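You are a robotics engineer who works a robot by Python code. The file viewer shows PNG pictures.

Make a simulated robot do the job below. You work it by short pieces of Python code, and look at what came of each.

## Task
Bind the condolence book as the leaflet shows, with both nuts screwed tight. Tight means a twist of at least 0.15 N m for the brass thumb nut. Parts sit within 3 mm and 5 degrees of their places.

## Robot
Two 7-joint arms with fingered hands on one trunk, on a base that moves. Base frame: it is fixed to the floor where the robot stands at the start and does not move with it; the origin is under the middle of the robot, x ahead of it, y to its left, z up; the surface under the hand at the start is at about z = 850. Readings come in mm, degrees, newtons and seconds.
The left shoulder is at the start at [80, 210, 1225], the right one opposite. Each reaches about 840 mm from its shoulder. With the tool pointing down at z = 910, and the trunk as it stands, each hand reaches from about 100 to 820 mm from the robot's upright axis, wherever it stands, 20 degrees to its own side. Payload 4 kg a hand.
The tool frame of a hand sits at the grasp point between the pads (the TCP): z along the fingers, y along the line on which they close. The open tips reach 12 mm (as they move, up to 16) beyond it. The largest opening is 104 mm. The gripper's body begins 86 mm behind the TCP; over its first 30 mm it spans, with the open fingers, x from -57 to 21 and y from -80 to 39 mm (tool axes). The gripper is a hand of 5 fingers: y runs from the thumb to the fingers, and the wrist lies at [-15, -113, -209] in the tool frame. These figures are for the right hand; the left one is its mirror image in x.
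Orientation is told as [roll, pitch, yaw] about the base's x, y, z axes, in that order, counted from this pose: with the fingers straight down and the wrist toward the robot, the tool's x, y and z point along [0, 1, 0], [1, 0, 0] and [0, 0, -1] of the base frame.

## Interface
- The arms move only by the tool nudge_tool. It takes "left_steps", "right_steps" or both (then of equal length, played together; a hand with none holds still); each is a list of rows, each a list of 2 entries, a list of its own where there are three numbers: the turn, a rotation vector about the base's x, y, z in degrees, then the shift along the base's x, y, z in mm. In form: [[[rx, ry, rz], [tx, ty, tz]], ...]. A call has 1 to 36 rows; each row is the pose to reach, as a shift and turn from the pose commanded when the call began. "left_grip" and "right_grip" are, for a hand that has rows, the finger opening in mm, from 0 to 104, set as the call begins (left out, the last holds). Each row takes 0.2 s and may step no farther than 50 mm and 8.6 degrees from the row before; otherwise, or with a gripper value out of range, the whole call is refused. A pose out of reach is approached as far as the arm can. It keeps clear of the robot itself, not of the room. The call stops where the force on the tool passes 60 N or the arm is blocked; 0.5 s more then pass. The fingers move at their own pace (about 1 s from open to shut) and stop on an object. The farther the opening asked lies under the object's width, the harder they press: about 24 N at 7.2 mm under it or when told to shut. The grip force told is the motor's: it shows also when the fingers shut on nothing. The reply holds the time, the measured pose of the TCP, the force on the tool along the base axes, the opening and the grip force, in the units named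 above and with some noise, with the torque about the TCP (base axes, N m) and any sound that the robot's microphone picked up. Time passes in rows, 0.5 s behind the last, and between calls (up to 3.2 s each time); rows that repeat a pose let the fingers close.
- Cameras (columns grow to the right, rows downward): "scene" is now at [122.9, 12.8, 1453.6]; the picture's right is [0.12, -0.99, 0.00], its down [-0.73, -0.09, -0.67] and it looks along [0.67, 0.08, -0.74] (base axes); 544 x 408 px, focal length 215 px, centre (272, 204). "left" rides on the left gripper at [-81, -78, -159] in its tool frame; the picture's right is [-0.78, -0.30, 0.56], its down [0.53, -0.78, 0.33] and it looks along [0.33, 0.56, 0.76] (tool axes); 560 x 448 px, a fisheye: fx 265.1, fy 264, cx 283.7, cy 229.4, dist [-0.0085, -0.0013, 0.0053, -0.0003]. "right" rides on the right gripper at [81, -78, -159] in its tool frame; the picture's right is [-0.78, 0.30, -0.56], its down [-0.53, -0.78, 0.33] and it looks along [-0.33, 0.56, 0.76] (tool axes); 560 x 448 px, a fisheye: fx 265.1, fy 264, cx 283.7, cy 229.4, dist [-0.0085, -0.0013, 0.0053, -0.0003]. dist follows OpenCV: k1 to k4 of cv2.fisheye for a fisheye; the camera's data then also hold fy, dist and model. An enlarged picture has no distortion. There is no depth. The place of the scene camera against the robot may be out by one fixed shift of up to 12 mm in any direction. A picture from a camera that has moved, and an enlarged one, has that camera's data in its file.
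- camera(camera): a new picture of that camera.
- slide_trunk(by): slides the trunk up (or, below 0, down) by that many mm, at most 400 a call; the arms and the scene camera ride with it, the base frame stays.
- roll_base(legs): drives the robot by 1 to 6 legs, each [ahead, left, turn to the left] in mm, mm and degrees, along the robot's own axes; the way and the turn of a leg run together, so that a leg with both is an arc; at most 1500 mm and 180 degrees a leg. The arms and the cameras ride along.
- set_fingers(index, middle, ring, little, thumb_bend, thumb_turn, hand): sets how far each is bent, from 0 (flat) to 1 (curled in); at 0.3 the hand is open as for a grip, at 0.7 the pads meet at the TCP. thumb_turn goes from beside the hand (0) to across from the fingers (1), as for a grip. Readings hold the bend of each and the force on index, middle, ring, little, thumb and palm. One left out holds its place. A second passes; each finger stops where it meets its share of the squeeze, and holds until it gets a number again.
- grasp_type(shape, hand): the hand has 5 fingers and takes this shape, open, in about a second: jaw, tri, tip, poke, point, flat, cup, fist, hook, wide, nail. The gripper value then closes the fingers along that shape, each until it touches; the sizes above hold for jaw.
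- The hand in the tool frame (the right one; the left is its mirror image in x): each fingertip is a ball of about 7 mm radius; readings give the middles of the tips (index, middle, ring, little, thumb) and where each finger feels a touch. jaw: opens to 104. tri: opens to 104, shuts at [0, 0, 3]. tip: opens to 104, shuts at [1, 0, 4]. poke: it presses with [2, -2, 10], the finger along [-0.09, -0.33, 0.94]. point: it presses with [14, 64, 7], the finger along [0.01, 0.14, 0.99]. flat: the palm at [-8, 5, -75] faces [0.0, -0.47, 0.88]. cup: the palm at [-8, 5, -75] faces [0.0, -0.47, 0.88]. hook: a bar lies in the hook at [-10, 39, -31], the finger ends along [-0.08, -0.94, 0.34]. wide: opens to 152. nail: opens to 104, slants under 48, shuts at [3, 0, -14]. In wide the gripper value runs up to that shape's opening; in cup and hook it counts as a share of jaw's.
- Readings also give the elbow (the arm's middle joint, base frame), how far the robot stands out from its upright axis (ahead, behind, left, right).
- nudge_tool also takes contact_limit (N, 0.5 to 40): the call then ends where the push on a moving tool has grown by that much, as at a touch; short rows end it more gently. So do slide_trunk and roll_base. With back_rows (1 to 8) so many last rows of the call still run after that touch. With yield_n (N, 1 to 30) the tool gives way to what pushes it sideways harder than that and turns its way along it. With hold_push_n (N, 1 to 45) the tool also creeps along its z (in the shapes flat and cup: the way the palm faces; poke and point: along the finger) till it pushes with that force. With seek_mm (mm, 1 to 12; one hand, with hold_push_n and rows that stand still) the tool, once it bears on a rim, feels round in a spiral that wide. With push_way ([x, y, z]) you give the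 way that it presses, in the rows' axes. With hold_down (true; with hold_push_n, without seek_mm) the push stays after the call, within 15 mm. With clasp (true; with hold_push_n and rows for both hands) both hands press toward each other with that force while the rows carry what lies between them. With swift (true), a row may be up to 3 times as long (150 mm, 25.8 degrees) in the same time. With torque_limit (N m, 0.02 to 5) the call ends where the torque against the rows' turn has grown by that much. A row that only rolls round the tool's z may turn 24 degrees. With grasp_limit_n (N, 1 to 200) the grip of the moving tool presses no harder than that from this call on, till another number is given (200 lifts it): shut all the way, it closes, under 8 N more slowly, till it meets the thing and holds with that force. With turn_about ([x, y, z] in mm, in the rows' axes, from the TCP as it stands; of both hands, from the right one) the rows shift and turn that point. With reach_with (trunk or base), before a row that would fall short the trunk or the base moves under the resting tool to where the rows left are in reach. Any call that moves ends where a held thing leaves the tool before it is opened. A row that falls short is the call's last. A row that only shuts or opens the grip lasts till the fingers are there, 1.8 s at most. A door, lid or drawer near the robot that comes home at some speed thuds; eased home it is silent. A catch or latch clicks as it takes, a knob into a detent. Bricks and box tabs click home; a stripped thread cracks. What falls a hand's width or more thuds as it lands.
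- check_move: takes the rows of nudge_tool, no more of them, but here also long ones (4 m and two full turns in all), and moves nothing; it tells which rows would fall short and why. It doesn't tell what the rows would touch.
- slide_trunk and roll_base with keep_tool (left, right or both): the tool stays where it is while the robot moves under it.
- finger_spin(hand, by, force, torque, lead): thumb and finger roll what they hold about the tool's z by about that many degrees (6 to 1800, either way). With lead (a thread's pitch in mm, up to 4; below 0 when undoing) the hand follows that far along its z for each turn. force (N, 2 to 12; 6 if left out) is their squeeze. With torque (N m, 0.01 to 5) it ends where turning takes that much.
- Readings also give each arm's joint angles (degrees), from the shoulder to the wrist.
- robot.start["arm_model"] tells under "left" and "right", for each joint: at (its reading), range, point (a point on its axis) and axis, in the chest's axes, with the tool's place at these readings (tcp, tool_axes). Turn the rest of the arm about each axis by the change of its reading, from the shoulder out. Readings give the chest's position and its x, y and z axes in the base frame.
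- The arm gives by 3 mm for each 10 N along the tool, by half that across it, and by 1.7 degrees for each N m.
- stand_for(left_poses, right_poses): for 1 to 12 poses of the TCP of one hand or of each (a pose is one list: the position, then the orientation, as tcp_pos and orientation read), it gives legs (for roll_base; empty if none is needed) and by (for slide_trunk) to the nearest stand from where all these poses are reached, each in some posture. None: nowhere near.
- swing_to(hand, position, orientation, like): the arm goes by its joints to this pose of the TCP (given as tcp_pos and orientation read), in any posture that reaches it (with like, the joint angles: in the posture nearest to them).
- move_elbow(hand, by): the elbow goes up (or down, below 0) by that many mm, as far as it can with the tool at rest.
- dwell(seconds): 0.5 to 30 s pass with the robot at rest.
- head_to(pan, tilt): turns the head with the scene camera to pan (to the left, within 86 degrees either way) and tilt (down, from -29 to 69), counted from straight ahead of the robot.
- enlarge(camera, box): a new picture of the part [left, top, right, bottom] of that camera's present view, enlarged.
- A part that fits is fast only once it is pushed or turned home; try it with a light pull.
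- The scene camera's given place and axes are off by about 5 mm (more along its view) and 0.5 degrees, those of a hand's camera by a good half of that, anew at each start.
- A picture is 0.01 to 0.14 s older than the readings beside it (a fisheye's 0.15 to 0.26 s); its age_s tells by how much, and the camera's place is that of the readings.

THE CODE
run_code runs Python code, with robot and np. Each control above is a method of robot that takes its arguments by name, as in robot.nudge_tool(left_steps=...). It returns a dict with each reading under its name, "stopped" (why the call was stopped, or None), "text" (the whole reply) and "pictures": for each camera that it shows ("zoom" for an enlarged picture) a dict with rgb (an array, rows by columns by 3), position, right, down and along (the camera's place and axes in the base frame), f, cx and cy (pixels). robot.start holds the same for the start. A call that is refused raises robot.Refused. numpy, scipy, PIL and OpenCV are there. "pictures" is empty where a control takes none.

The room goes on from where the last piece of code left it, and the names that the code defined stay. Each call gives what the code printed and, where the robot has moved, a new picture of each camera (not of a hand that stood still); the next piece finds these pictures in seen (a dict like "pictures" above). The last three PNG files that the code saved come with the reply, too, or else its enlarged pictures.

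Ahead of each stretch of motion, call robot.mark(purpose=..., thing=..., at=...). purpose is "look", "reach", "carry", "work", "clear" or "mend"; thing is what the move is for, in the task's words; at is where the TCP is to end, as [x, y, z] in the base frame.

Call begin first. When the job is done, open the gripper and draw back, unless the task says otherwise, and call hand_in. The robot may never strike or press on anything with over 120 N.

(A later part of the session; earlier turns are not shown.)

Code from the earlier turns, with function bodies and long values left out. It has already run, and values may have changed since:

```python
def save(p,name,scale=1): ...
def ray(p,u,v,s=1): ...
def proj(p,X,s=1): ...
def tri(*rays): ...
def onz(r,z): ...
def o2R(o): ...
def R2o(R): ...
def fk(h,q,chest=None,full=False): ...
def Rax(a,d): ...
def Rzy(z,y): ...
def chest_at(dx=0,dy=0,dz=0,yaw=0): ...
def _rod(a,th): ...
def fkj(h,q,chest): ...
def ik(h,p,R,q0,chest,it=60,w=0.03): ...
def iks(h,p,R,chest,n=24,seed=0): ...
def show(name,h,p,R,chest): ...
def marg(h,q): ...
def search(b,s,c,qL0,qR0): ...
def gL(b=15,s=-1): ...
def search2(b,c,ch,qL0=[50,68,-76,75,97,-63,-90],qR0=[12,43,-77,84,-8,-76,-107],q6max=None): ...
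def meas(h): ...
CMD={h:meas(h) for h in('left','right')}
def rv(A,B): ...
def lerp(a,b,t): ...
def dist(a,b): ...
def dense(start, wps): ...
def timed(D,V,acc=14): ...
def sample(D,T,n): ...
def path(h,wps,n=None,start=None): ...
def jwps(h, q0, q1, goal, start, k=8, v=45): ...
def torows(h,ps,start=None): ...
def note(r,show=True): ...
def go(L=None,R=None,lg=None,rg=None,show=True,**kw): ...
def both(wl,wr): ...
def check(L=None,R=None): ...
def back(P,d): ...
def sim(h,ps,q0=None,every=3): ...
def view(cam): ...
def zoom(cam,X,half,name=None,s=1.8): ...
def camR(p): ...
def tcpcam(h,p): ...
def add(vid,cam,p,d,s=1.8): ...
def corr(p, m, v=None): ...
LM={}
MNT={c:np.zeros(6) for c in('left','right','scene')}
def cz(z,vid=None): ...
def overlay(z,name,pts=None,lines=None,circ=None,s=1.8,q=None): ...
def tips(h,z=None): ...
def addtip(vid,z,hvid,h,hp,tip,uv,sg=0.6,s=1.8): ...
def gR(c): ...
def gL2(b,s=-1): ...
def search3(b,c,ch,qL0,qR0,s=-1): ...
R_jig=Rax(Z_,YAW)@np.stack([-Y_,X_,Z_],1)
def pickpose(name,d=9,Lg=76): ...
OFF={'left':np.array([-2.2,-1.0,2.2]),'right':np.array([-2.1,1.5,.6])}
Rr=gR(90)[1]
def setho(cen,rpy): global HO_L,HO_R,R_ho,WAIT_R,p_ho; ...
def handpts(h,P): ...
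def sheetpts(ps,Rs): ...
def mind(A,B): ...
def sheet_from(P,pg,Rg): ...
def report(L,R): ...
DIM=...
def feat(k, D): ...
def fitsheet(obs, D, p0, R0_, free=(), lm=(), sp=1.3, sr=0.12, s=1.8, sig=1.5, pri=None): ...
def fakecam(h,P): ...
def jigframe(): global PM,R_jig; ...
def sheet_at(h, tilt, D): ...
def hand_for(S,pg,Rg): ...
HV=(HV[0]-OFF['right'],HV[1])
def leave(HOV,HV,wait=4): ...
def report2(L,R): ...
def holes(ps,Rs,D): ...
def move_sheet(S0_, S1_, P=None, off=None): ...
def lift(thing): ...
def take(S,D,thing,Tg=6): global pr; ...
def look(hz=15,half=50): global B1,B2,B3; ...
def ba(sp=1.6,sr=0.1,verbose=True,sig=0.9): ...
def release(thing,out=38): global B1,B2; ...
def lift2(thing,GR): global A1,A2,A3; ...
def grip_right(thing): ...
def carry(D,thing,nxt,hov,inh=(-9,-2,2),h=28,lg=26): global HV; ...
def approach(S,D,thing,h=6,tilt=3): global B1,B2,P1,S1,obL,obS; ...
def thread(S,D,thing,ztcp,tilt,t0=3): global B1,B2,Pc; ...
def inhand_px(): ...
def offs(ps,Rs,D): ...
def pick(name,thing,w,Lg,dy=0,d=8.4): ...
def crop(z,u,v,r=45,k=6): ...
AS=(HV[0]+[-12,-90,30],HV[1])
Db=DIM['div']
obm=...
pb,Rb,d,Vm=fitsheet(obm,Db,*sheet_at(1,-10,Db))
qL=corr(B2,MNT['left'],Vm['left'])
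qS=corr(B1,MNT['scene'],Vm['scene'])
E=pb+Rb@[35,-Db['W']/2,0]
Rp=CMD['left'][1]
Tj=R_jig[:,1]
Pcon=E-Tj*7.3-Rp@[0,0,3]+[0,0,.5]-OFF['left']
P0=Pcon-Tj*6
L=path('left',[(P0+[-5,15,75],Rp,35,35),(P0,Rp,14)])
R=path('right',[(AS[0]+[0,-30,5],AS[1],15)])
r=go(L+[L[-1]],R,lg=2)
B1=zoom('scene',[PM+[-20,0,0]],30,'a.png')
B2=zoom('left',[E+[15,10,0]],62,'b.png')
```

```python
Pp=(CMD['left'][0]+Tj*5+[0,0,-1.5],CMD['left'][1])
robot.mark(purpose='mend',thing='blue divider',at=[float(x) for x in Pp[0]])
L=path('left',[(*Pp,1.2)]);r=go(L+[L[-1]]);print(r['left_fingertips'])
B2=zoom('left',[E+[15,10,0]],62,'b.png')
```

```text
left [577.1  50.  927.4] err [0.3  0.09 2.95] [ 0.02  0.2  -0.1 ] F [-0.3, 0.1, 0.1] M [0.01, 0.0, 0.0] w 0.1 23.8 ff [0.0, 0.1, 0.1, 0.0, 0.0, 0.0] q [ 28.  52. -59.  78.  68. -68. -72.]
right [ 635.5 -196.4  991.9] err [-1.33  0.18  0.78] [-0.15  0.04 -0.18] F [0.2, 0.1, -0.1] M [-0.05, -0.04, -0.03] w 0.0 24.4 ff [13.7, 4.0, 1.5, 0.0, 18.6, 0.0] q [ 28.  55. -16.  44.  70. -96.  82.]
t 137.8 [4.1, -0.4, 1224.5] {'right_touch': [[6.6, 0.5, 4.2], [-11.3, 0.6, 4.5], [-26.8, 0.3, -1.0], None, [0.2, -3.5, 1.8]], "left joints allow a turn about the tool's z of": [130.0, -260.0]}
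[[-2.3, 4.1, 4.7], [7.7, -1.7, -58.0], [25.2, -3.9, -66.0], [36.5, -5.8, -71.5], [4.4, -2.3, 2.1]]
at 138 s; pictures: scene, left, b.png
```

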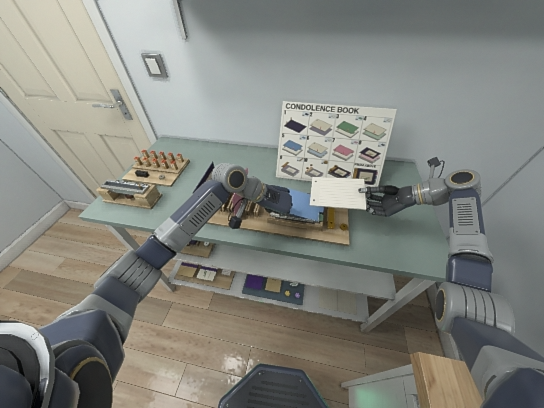

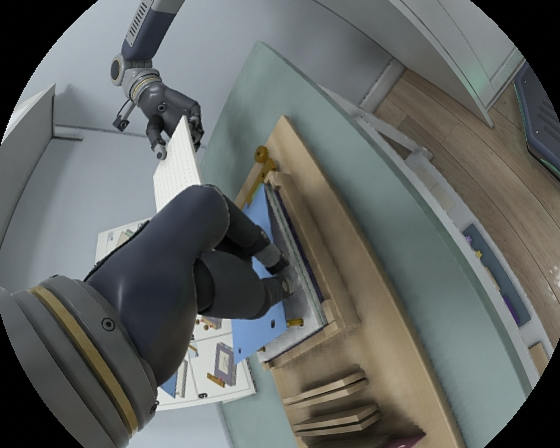

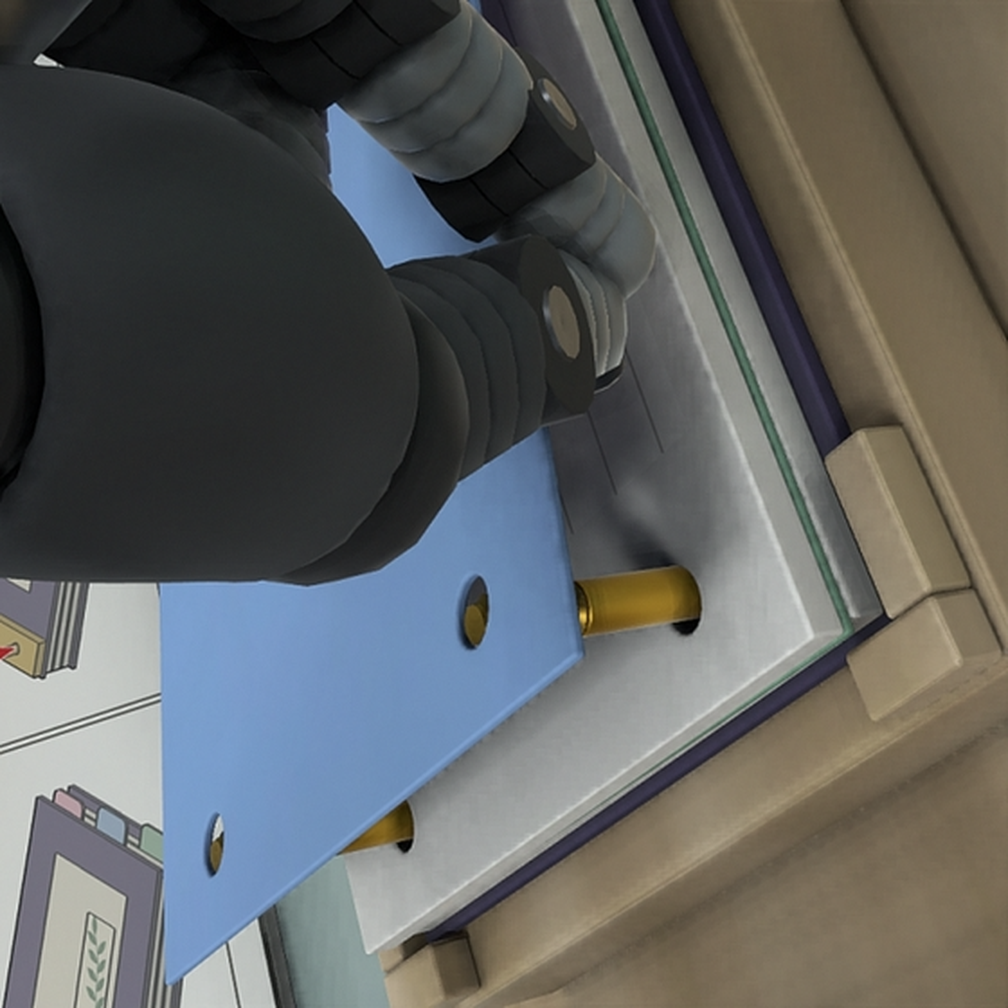

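```python
Pp=(CMD['left'][0]+Tj*3,CMD['left'][1])
robot.mark(purpose='mend',thing='blue divider',at=[float(x) for x in Pp[0]])
L=path('left',[(*Pp,0.8)]);r=go(L+[L[-1]])
B2=zoom('left',[E+[15,10,0]],62,'b.png')
```

```text
left [581.   49.3 927.5] err [ 1.21 -0.4   3.05] [ 0.01  0.1  -0.1 ] F [0.4, 0.0, -0.9] M [-0.01, 0.01, 0.0] w 0.1 24.0 ff [0.0, 0.0, 0.0, 0.0, 0.1, 0.0] q [ 28.  52. -59.  77.  68. -68. -72.]
right [ 635.5 -196.3  991.9] err [-1.33  0.28  0.78] [-0.15  0.04 -0.18] F [-0.6, 0.2, -0.8] M [-0.03, 0.04, 0.0] w 0.0 24.3 ff [13.7, 4.1, 1.5, 0.0, 18.6, 0.1] q [ 28.  55. -16.  44.  70. -96.  82.]
t 138.9 [4.1, -0.4, 1224.5] {'right_touch': [[6.2, 0.7, 3.9], [-10.6, 1.3, 4.1], [-25.8, 0.0, -1.2], None, [0.2, -4.2, 2.5]], "left joints allow a turn about the tool's z of": [130.0, -250.0]}
at 139 s; pictures: scene, left, b.png
```

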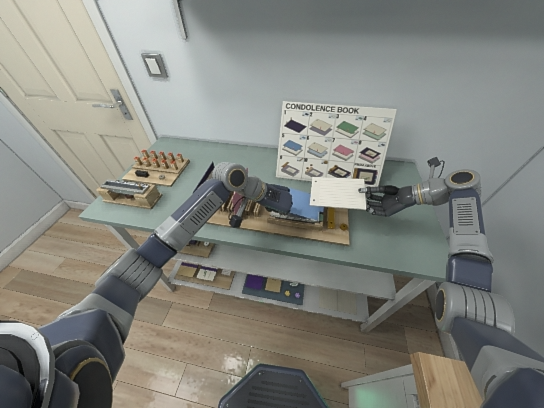

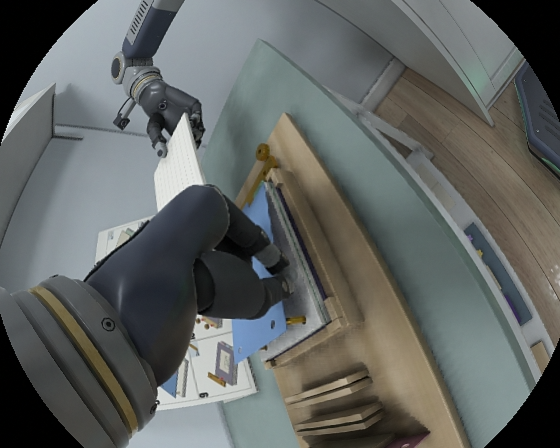

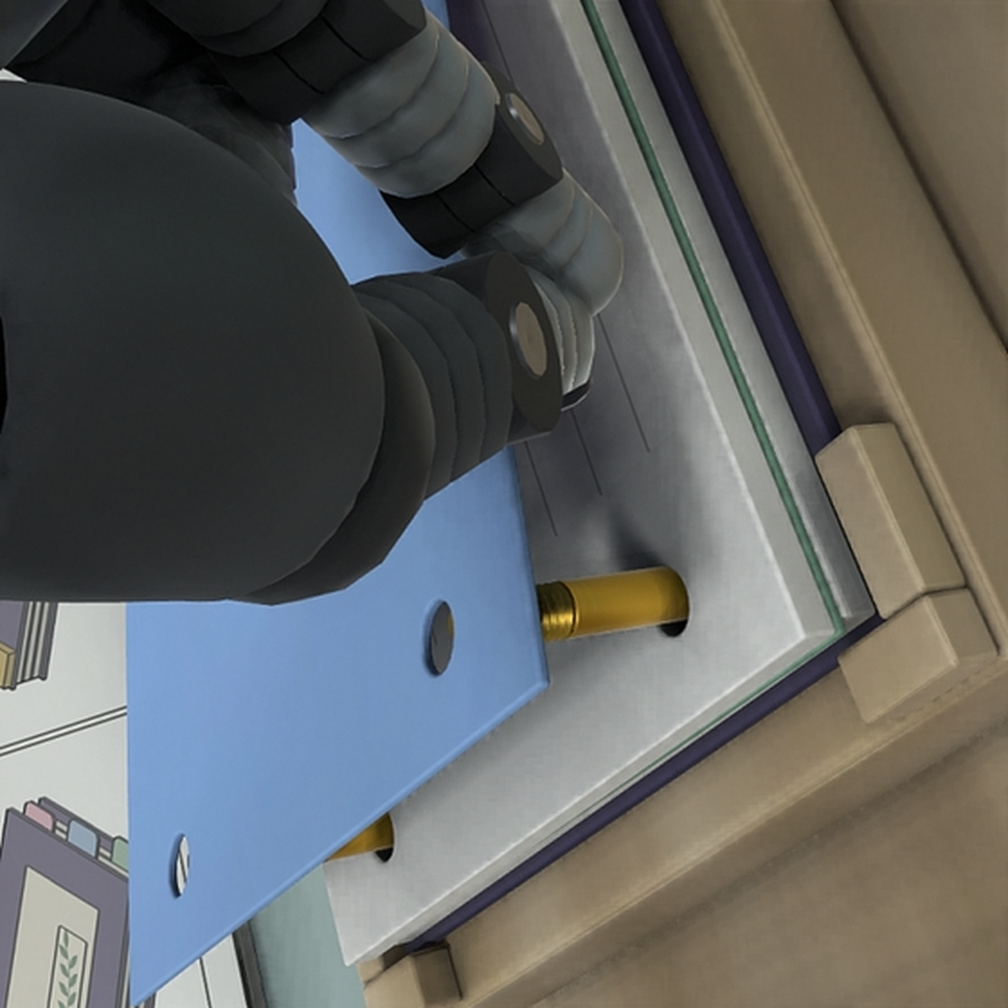

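```python
Z1=zoom('left',[LM['PN']+[0,0,-8]],26,'a.png');Z2=zoom('left',[LM['PF']+[0,0,-8]],26,'b.png')
overlay(B2,'c.png',pts=[LM['JA'],LM['JB'],LM['PN'],LM['PF'],LM['PN']-[0,0,27],LM['PF']-[0,0,27]])
```

```text
at 139 s; pictures: a.png, b.png, c.png
```

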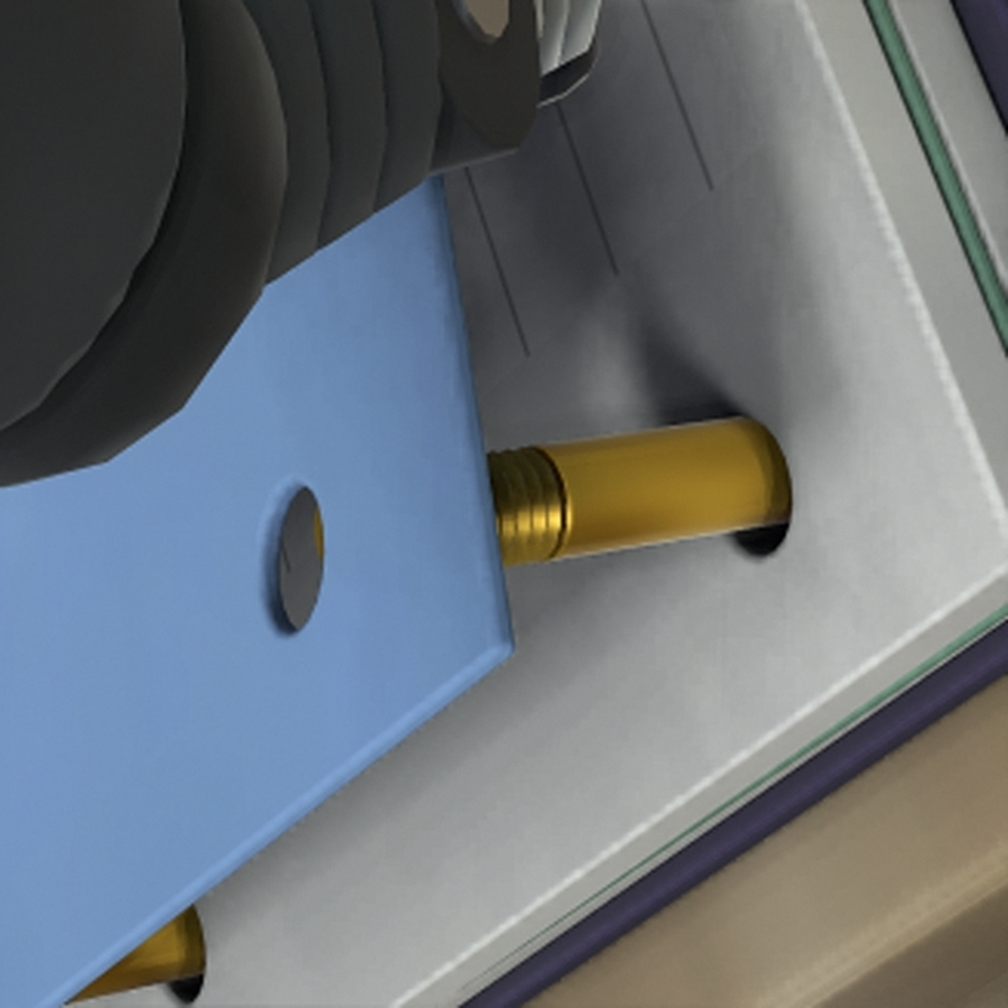

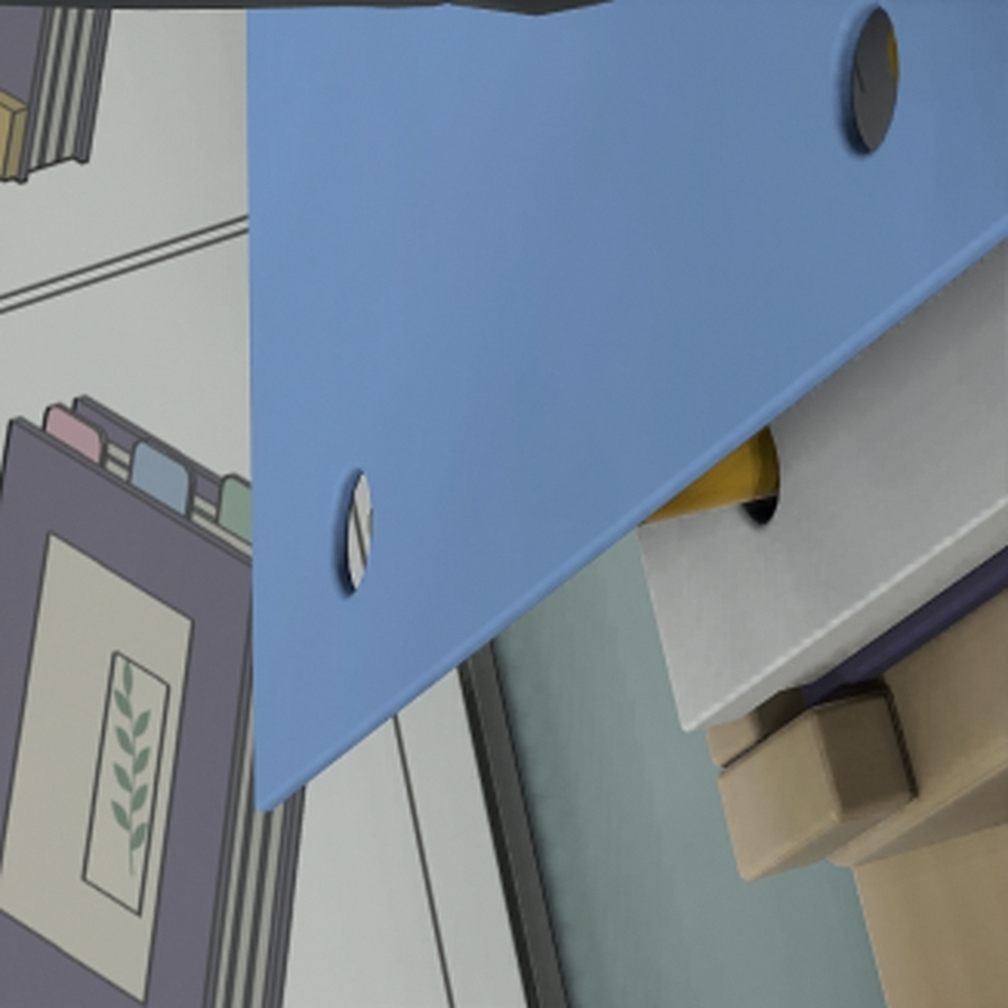

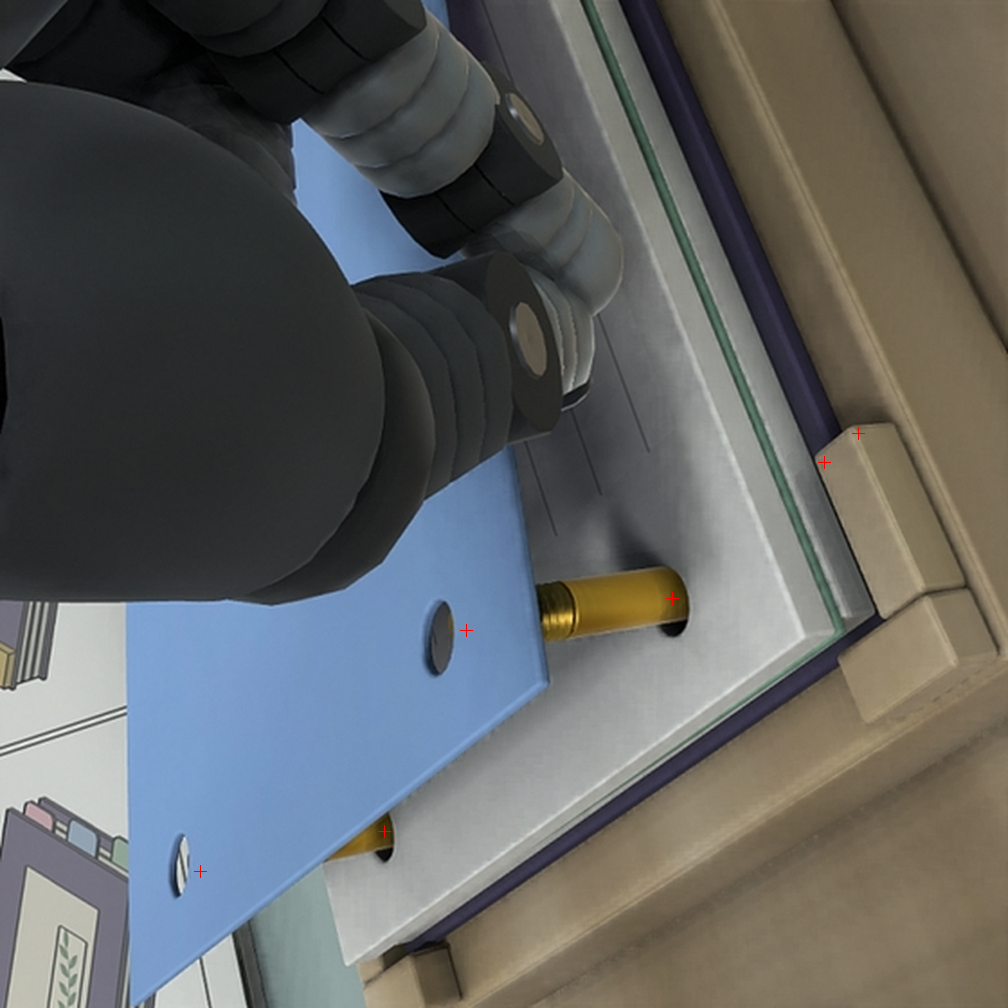

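```python
Pc_=CMD['left'];tipoff=Rp@np.array([-2.3,4.1,4.7])
C=PM+R_jig@[4,0,0]+[0,0,1.0]      # contact point on the divider's top face
Pt=C+[0,0,7]-tipoff-np.array([0,-.8,2.2]);print(Pt)
robot.mark(purpose='mend',thing='blue divider',at=[float(x) for x in Pt])
L=path('left',[(Pc_[0]-Tj*4+[0,0,3],Rp,5,2),(Pc_[0]-Tj*2+[0,3,28],Rp,12,10),(Pt+[0,0,12],Rp,20,6),(Pt+[0,0,5],Rp,6)])
r=go(L+[L[-1]]*2)
Z1=zoom('left',[LM['PN']+[0,0,-8]],28,'a.png');Z3=zoom('left',[PM+[0,0,-5]],70,'b.png');B1=zoom('scene',[PM],30,'c.png')
```

```text
[647.17  67.82 939.2 ]
left [649.3  67.5 946.8] err [ 2.13 -0.32  2.6 ] [ 0.02  0.2  -0.1 ] F [-0.4, -0.3, 0.1] M [0.02, 0.0, -0.01] w 0.1 23.9 ff [0.1, 0.0, 0.1, 0.0, 0.0, 0.1] q [ 20.  62. -53.  58.  76. -69. -82.]
right [ 635.5 -196.4  991.9] err [-1.33  0.18  0.78] [-0.15  0.04 -0.18] F [0.0, 0.0, -0.2] M [-0.06, -0.01, -0.02] w 0.0 23.8 ff [14.7, 3.7, 2.0, 0.3, 19.9, 0.0] q [ 28.  55. -16.  43.  70. -95.  82.]
t 141.2 [5.1, -1.5, 1226.7] {'left_mean force': [0.02, -0.08, 0.32], 'right_mean force': [-0.33, 0.02, 0.24], 'right_touch': [[6.7, 0.0, 3.8], [-10.2, 0.9, 3.9], [-26.7, 0.2, -0.7], None, [0.8, -5.4, 2.4]], "left joints allow a turn about the tool's z of": [80.0, -240.0]}
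at 141 s; pictures: scene, left, a.png, b.png, c.png
```

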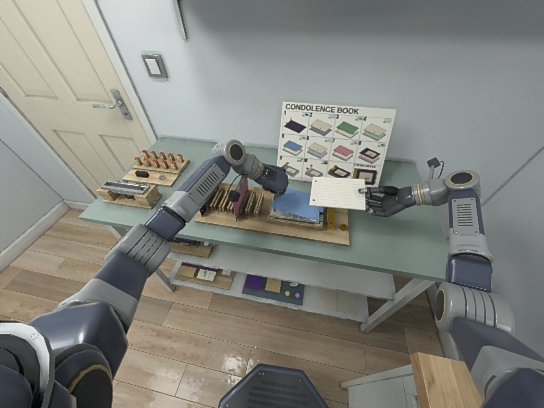

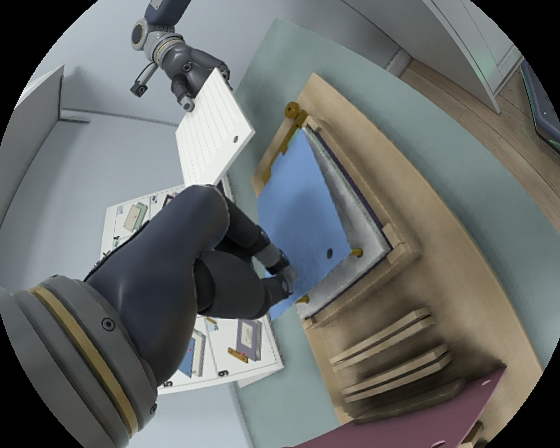

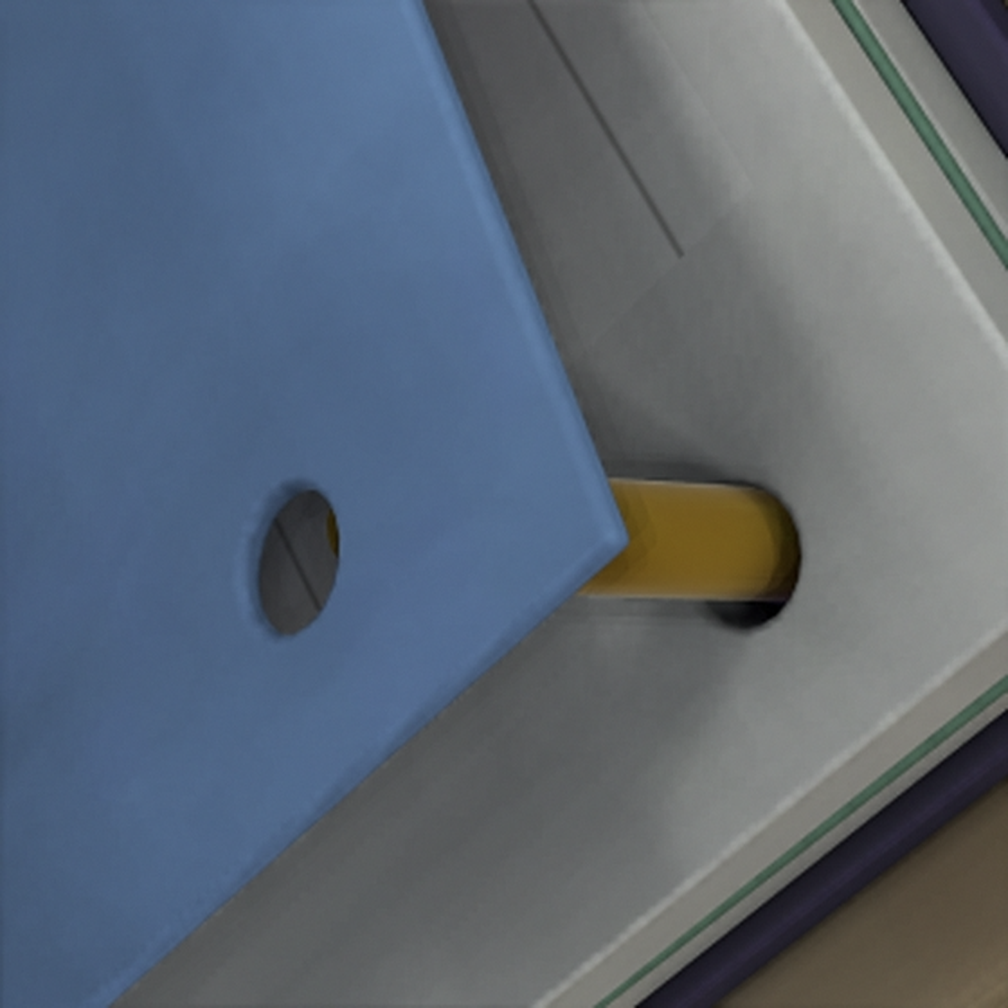

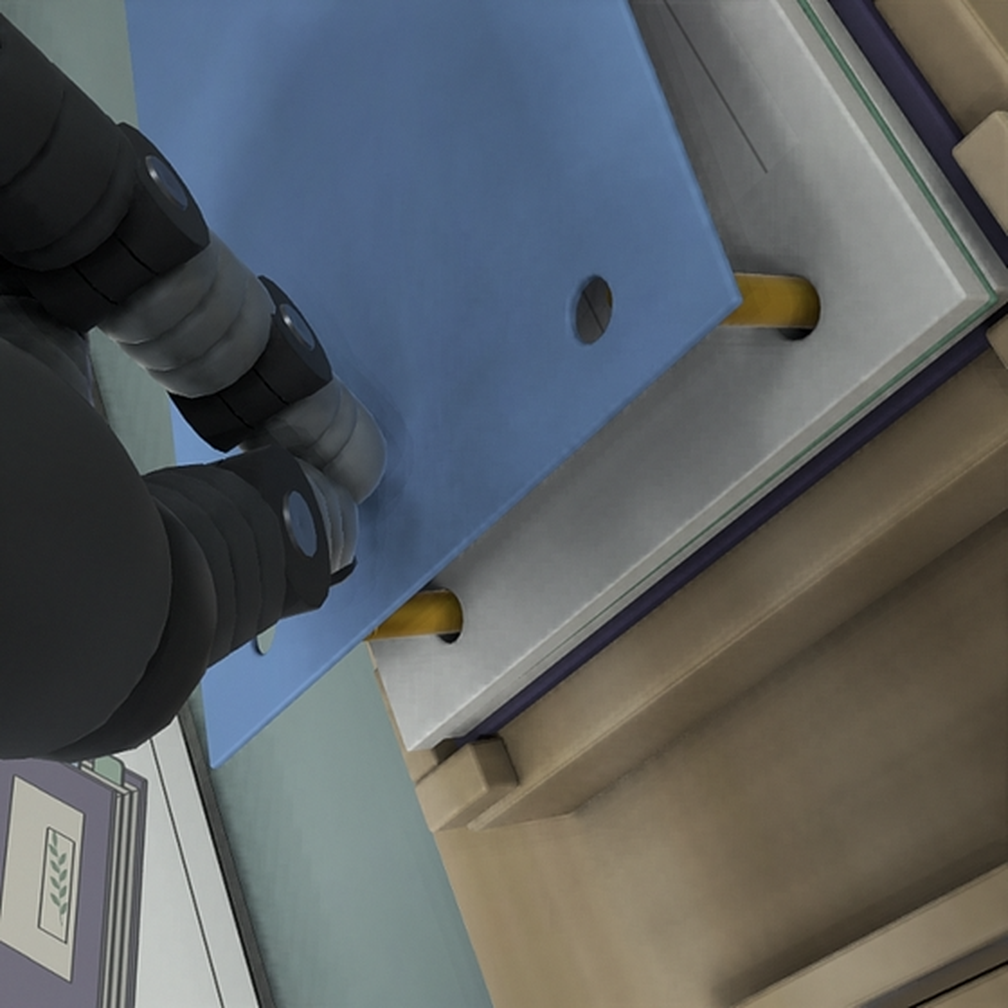

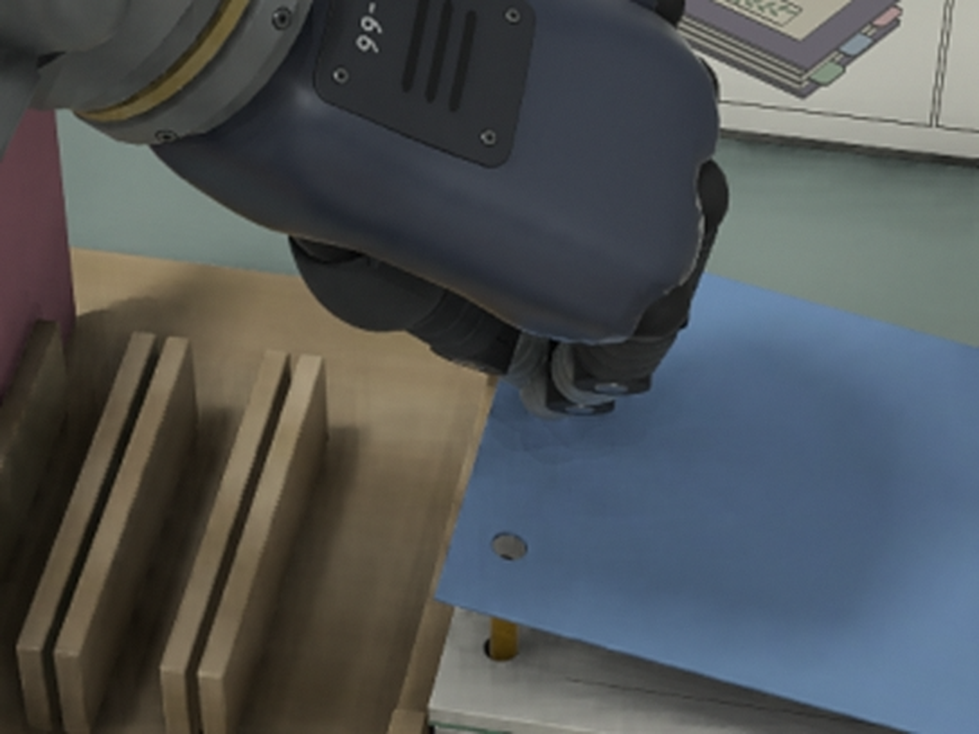

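```python
import inspect
PMid=(LM['PN']+LM['PF'])/2
Z1=zoom('scene',PMid+[0,-40,-10],50,'z1.png')
Z2=zoom('left',PMid,70,'z2.png')
v=view('scene')
```

```text
at 141 s; pictures: z1.png, z2.png
```

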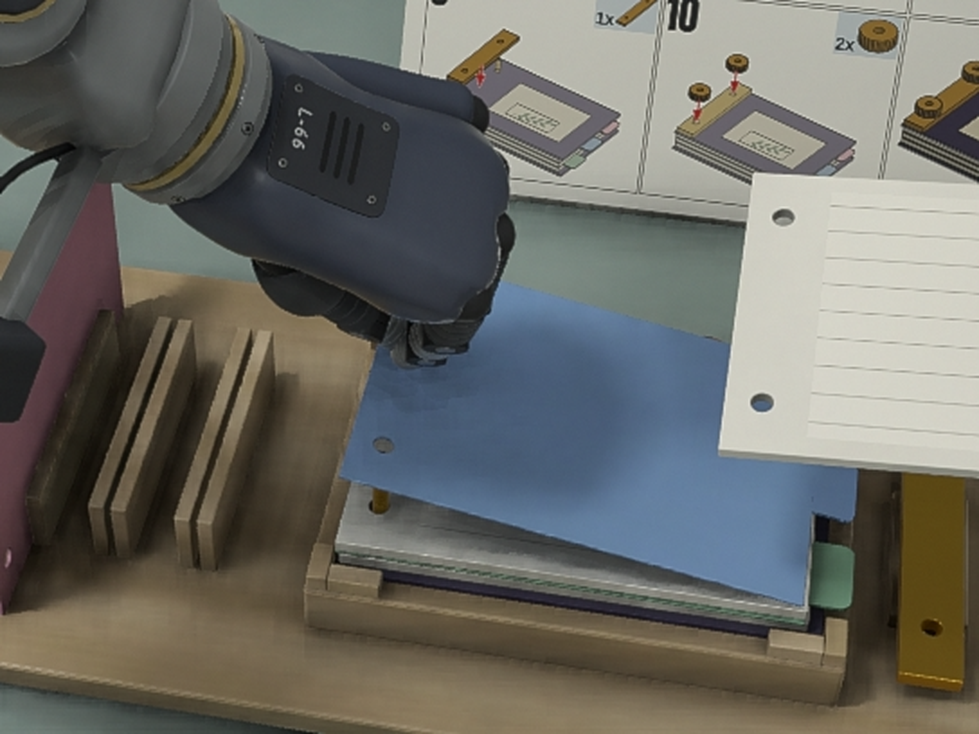

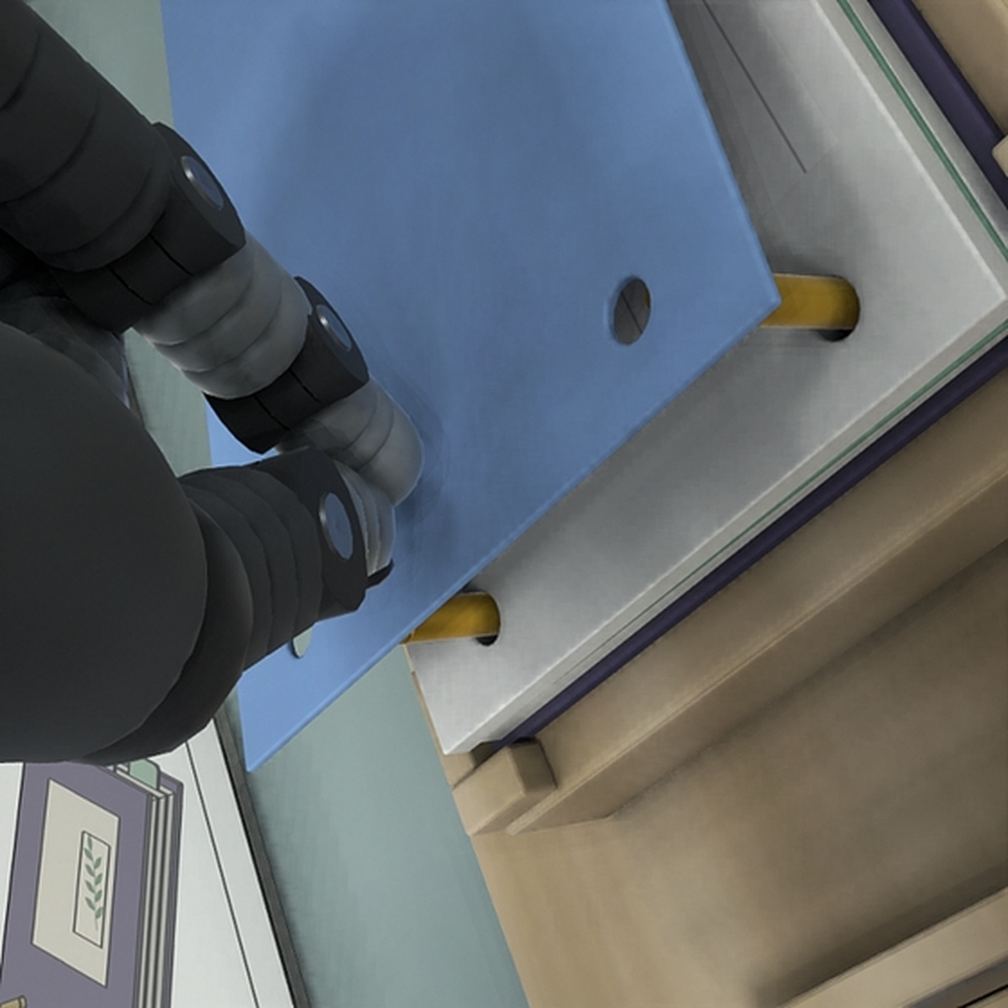

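```python
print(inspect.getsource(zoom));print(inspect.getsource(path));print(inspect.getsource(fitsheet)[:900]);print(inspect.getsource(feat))
Z1=zoom('scene',[LM['PN']+[0,0,-5]],14,'z1.png')
Z2=zoom('left',[LM['PN']+[0,0,-5]],22,'z2.png')
Z3=zoom('right',[PMid],60,'z3.png')
```

```text
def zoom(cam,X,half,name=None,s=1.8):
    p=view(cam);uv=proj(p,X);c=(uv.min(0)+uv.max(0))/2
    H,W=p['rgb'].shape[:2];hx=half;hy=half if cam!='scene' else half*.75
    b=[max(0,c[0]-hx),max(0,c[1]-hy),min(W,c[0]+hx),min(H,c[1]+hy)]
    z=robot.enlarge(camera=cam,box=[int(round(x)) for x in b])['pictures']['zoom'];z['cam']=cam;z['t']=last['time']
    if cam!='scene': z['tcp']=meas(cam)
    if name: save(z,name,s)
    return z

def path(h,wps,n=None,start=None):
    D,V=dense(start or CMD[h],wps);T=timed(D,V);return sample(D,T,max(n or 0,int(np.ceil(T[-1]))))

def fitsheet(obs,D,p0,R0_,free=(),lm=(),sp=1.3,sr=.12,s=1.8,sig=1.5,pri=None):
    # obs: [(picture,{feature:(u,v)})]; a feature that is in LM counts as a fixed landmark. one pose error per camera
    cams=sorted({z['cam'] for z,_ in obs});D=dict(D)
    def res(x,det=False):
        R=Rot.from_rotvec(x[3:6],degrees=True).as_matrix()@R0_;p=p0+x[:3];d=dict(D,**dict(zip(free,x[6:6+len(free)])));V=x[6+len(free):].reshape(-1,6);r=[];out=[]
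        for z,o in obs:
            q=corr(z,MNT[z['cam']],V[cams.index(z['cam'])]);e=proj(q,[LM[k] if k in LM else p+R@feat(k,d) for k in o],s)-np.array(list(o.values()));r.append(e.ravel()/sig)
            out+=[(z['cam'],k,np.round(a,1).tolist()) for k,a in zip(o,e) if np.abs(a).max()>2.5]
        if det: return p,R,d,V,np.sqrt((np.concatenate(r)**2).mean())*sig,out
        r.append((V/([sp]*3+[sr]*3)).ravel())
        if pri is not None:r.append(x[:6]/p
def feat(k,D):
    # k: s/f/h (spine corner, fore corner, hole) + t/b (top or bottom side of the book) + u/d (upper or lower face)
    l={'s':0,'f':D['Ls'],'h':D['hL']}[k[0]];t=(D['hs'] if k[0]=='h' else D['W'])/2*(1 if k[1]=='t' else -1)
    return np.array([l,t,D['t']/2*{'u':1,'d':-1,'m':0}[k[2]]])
at 141 s; pictures: z1.png, z2.png, z3.png
```

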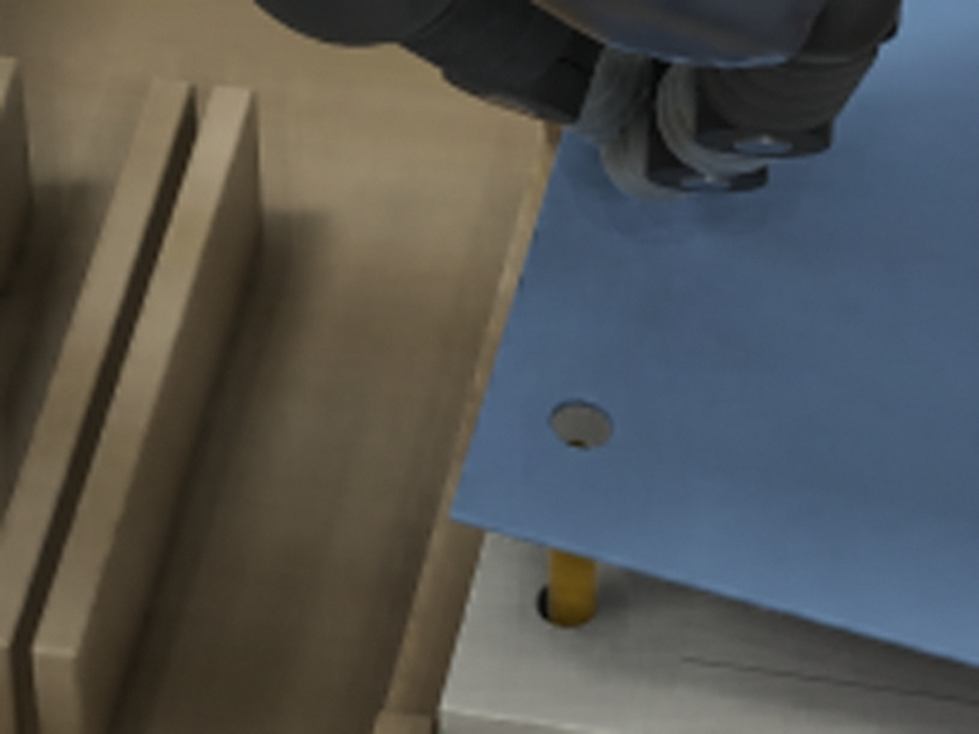

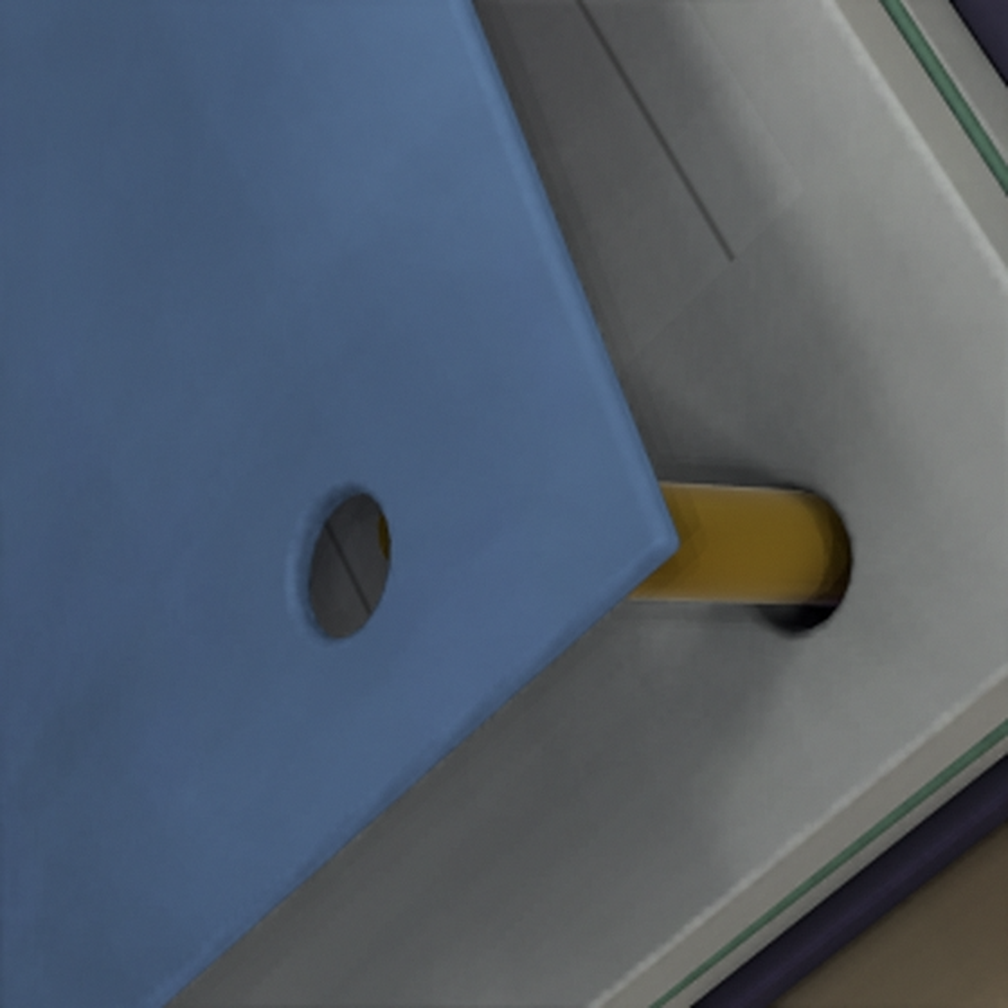

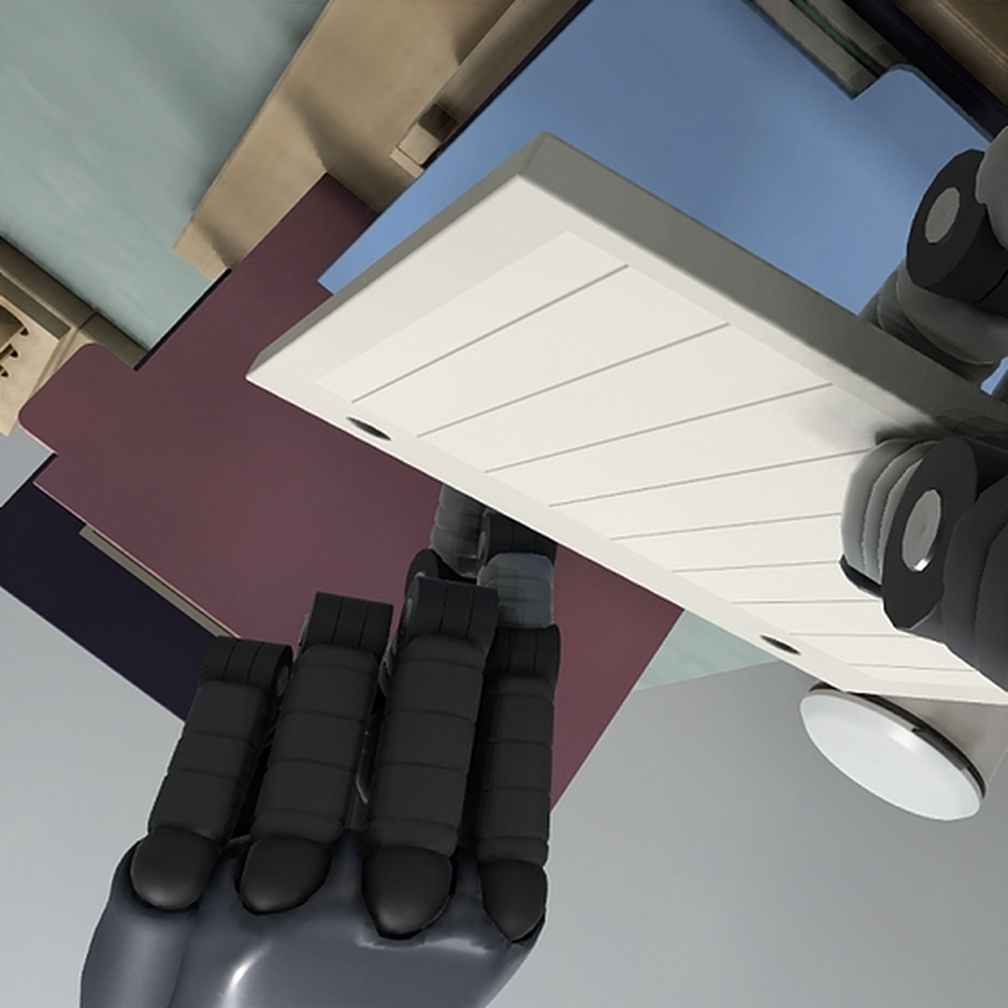

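```python
q1=cz(Z1);q2=cz(Z2)
def tri2(a,b):
    A=np.zeros((3,3));B=np.zeros(3);rs=[]
    for q,uv in(a,b):
        d=np.array(q['right'])*(uv[0]/1.8-q['cx'])/q['f']+np.array(q['down'])*(uv[1]/1.8-q['cy'])/q['f']+np.array(q['along']);d/=np.linalg.norm(d)
        M=np.eye(3)-np.outer(d,d);A+=M;B+=M@q['position'];rs.append((M,q['position']))
    X=np.linalg.solve(A,B);return X,[M@(X-p) for M,p in rs]
H=tri2((q1,(581,424)),(q2,(340,563)));Bp=tri2((q1,(573,608)),(q2,(815,546)));Cn=tri2((q1,(449,517)),(q2,(672,543)))
print(H,Bp,Cn,sep='\n');print(R_jig.T@(H[0]-Bp[0]),R_jig.T@(Cn[0]-Bp[0]))
```

```text
(array([613.44,  69.08, 928.8 ]), [array([ 0.17, -0.03,  0.15]), array([-0.17,  0.03, -0.15])])
(array([610.14,  69.81, 898.87]), [array([-0.25,  0.09, -0.2 ]), array([ 0.25, -0.09,  0.2 ])])
(array([596.11,  82.26, 930.23]), [array([ 0.17, -0.05,  0.14]), array([-0.17,  0.05, -0.14])])
[ 0.49  3.34 29.94] [-11.42 -14.88  31.37]
at 141 s; pictures: none, as the robot has not moved
```

```python
Z1=zoom('scene',[PMid+[0,-55,-10]],40,'z1.png')
Z2=zoom('left',[PMid+[0,0,-10]],50,'z2.png')
a=crop(Z2,300,640,r=90,k=6) if False else None
print(Z2['position'],Z1['position'])
print(proj(cz(Z2),[LM['PN'],LM['PF'],LM['PN']-[0,0,27.85],LM['PF']-[0,0,27.85]],1.8))
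print(proj(cz(Z1),[LM['PN'],LM['PF'],LM['PN']-[0,0,27.85],LM['PF']-[0,0,27.85]],1.8))
```

```text
[ 513.   156.3 1057.4] [ 124.2   10.2 1454.5]
[[647.08 222.29]
 [165.08 703.3 ]
 [901.45 234.21]
 [401.8  681.93]]
[[305.12 469.93]
 [352.9  282.18]
 [305.14 536.45]
 [351.67 349.42]]
at 141 s; pictures: z1.png, z2.png
```

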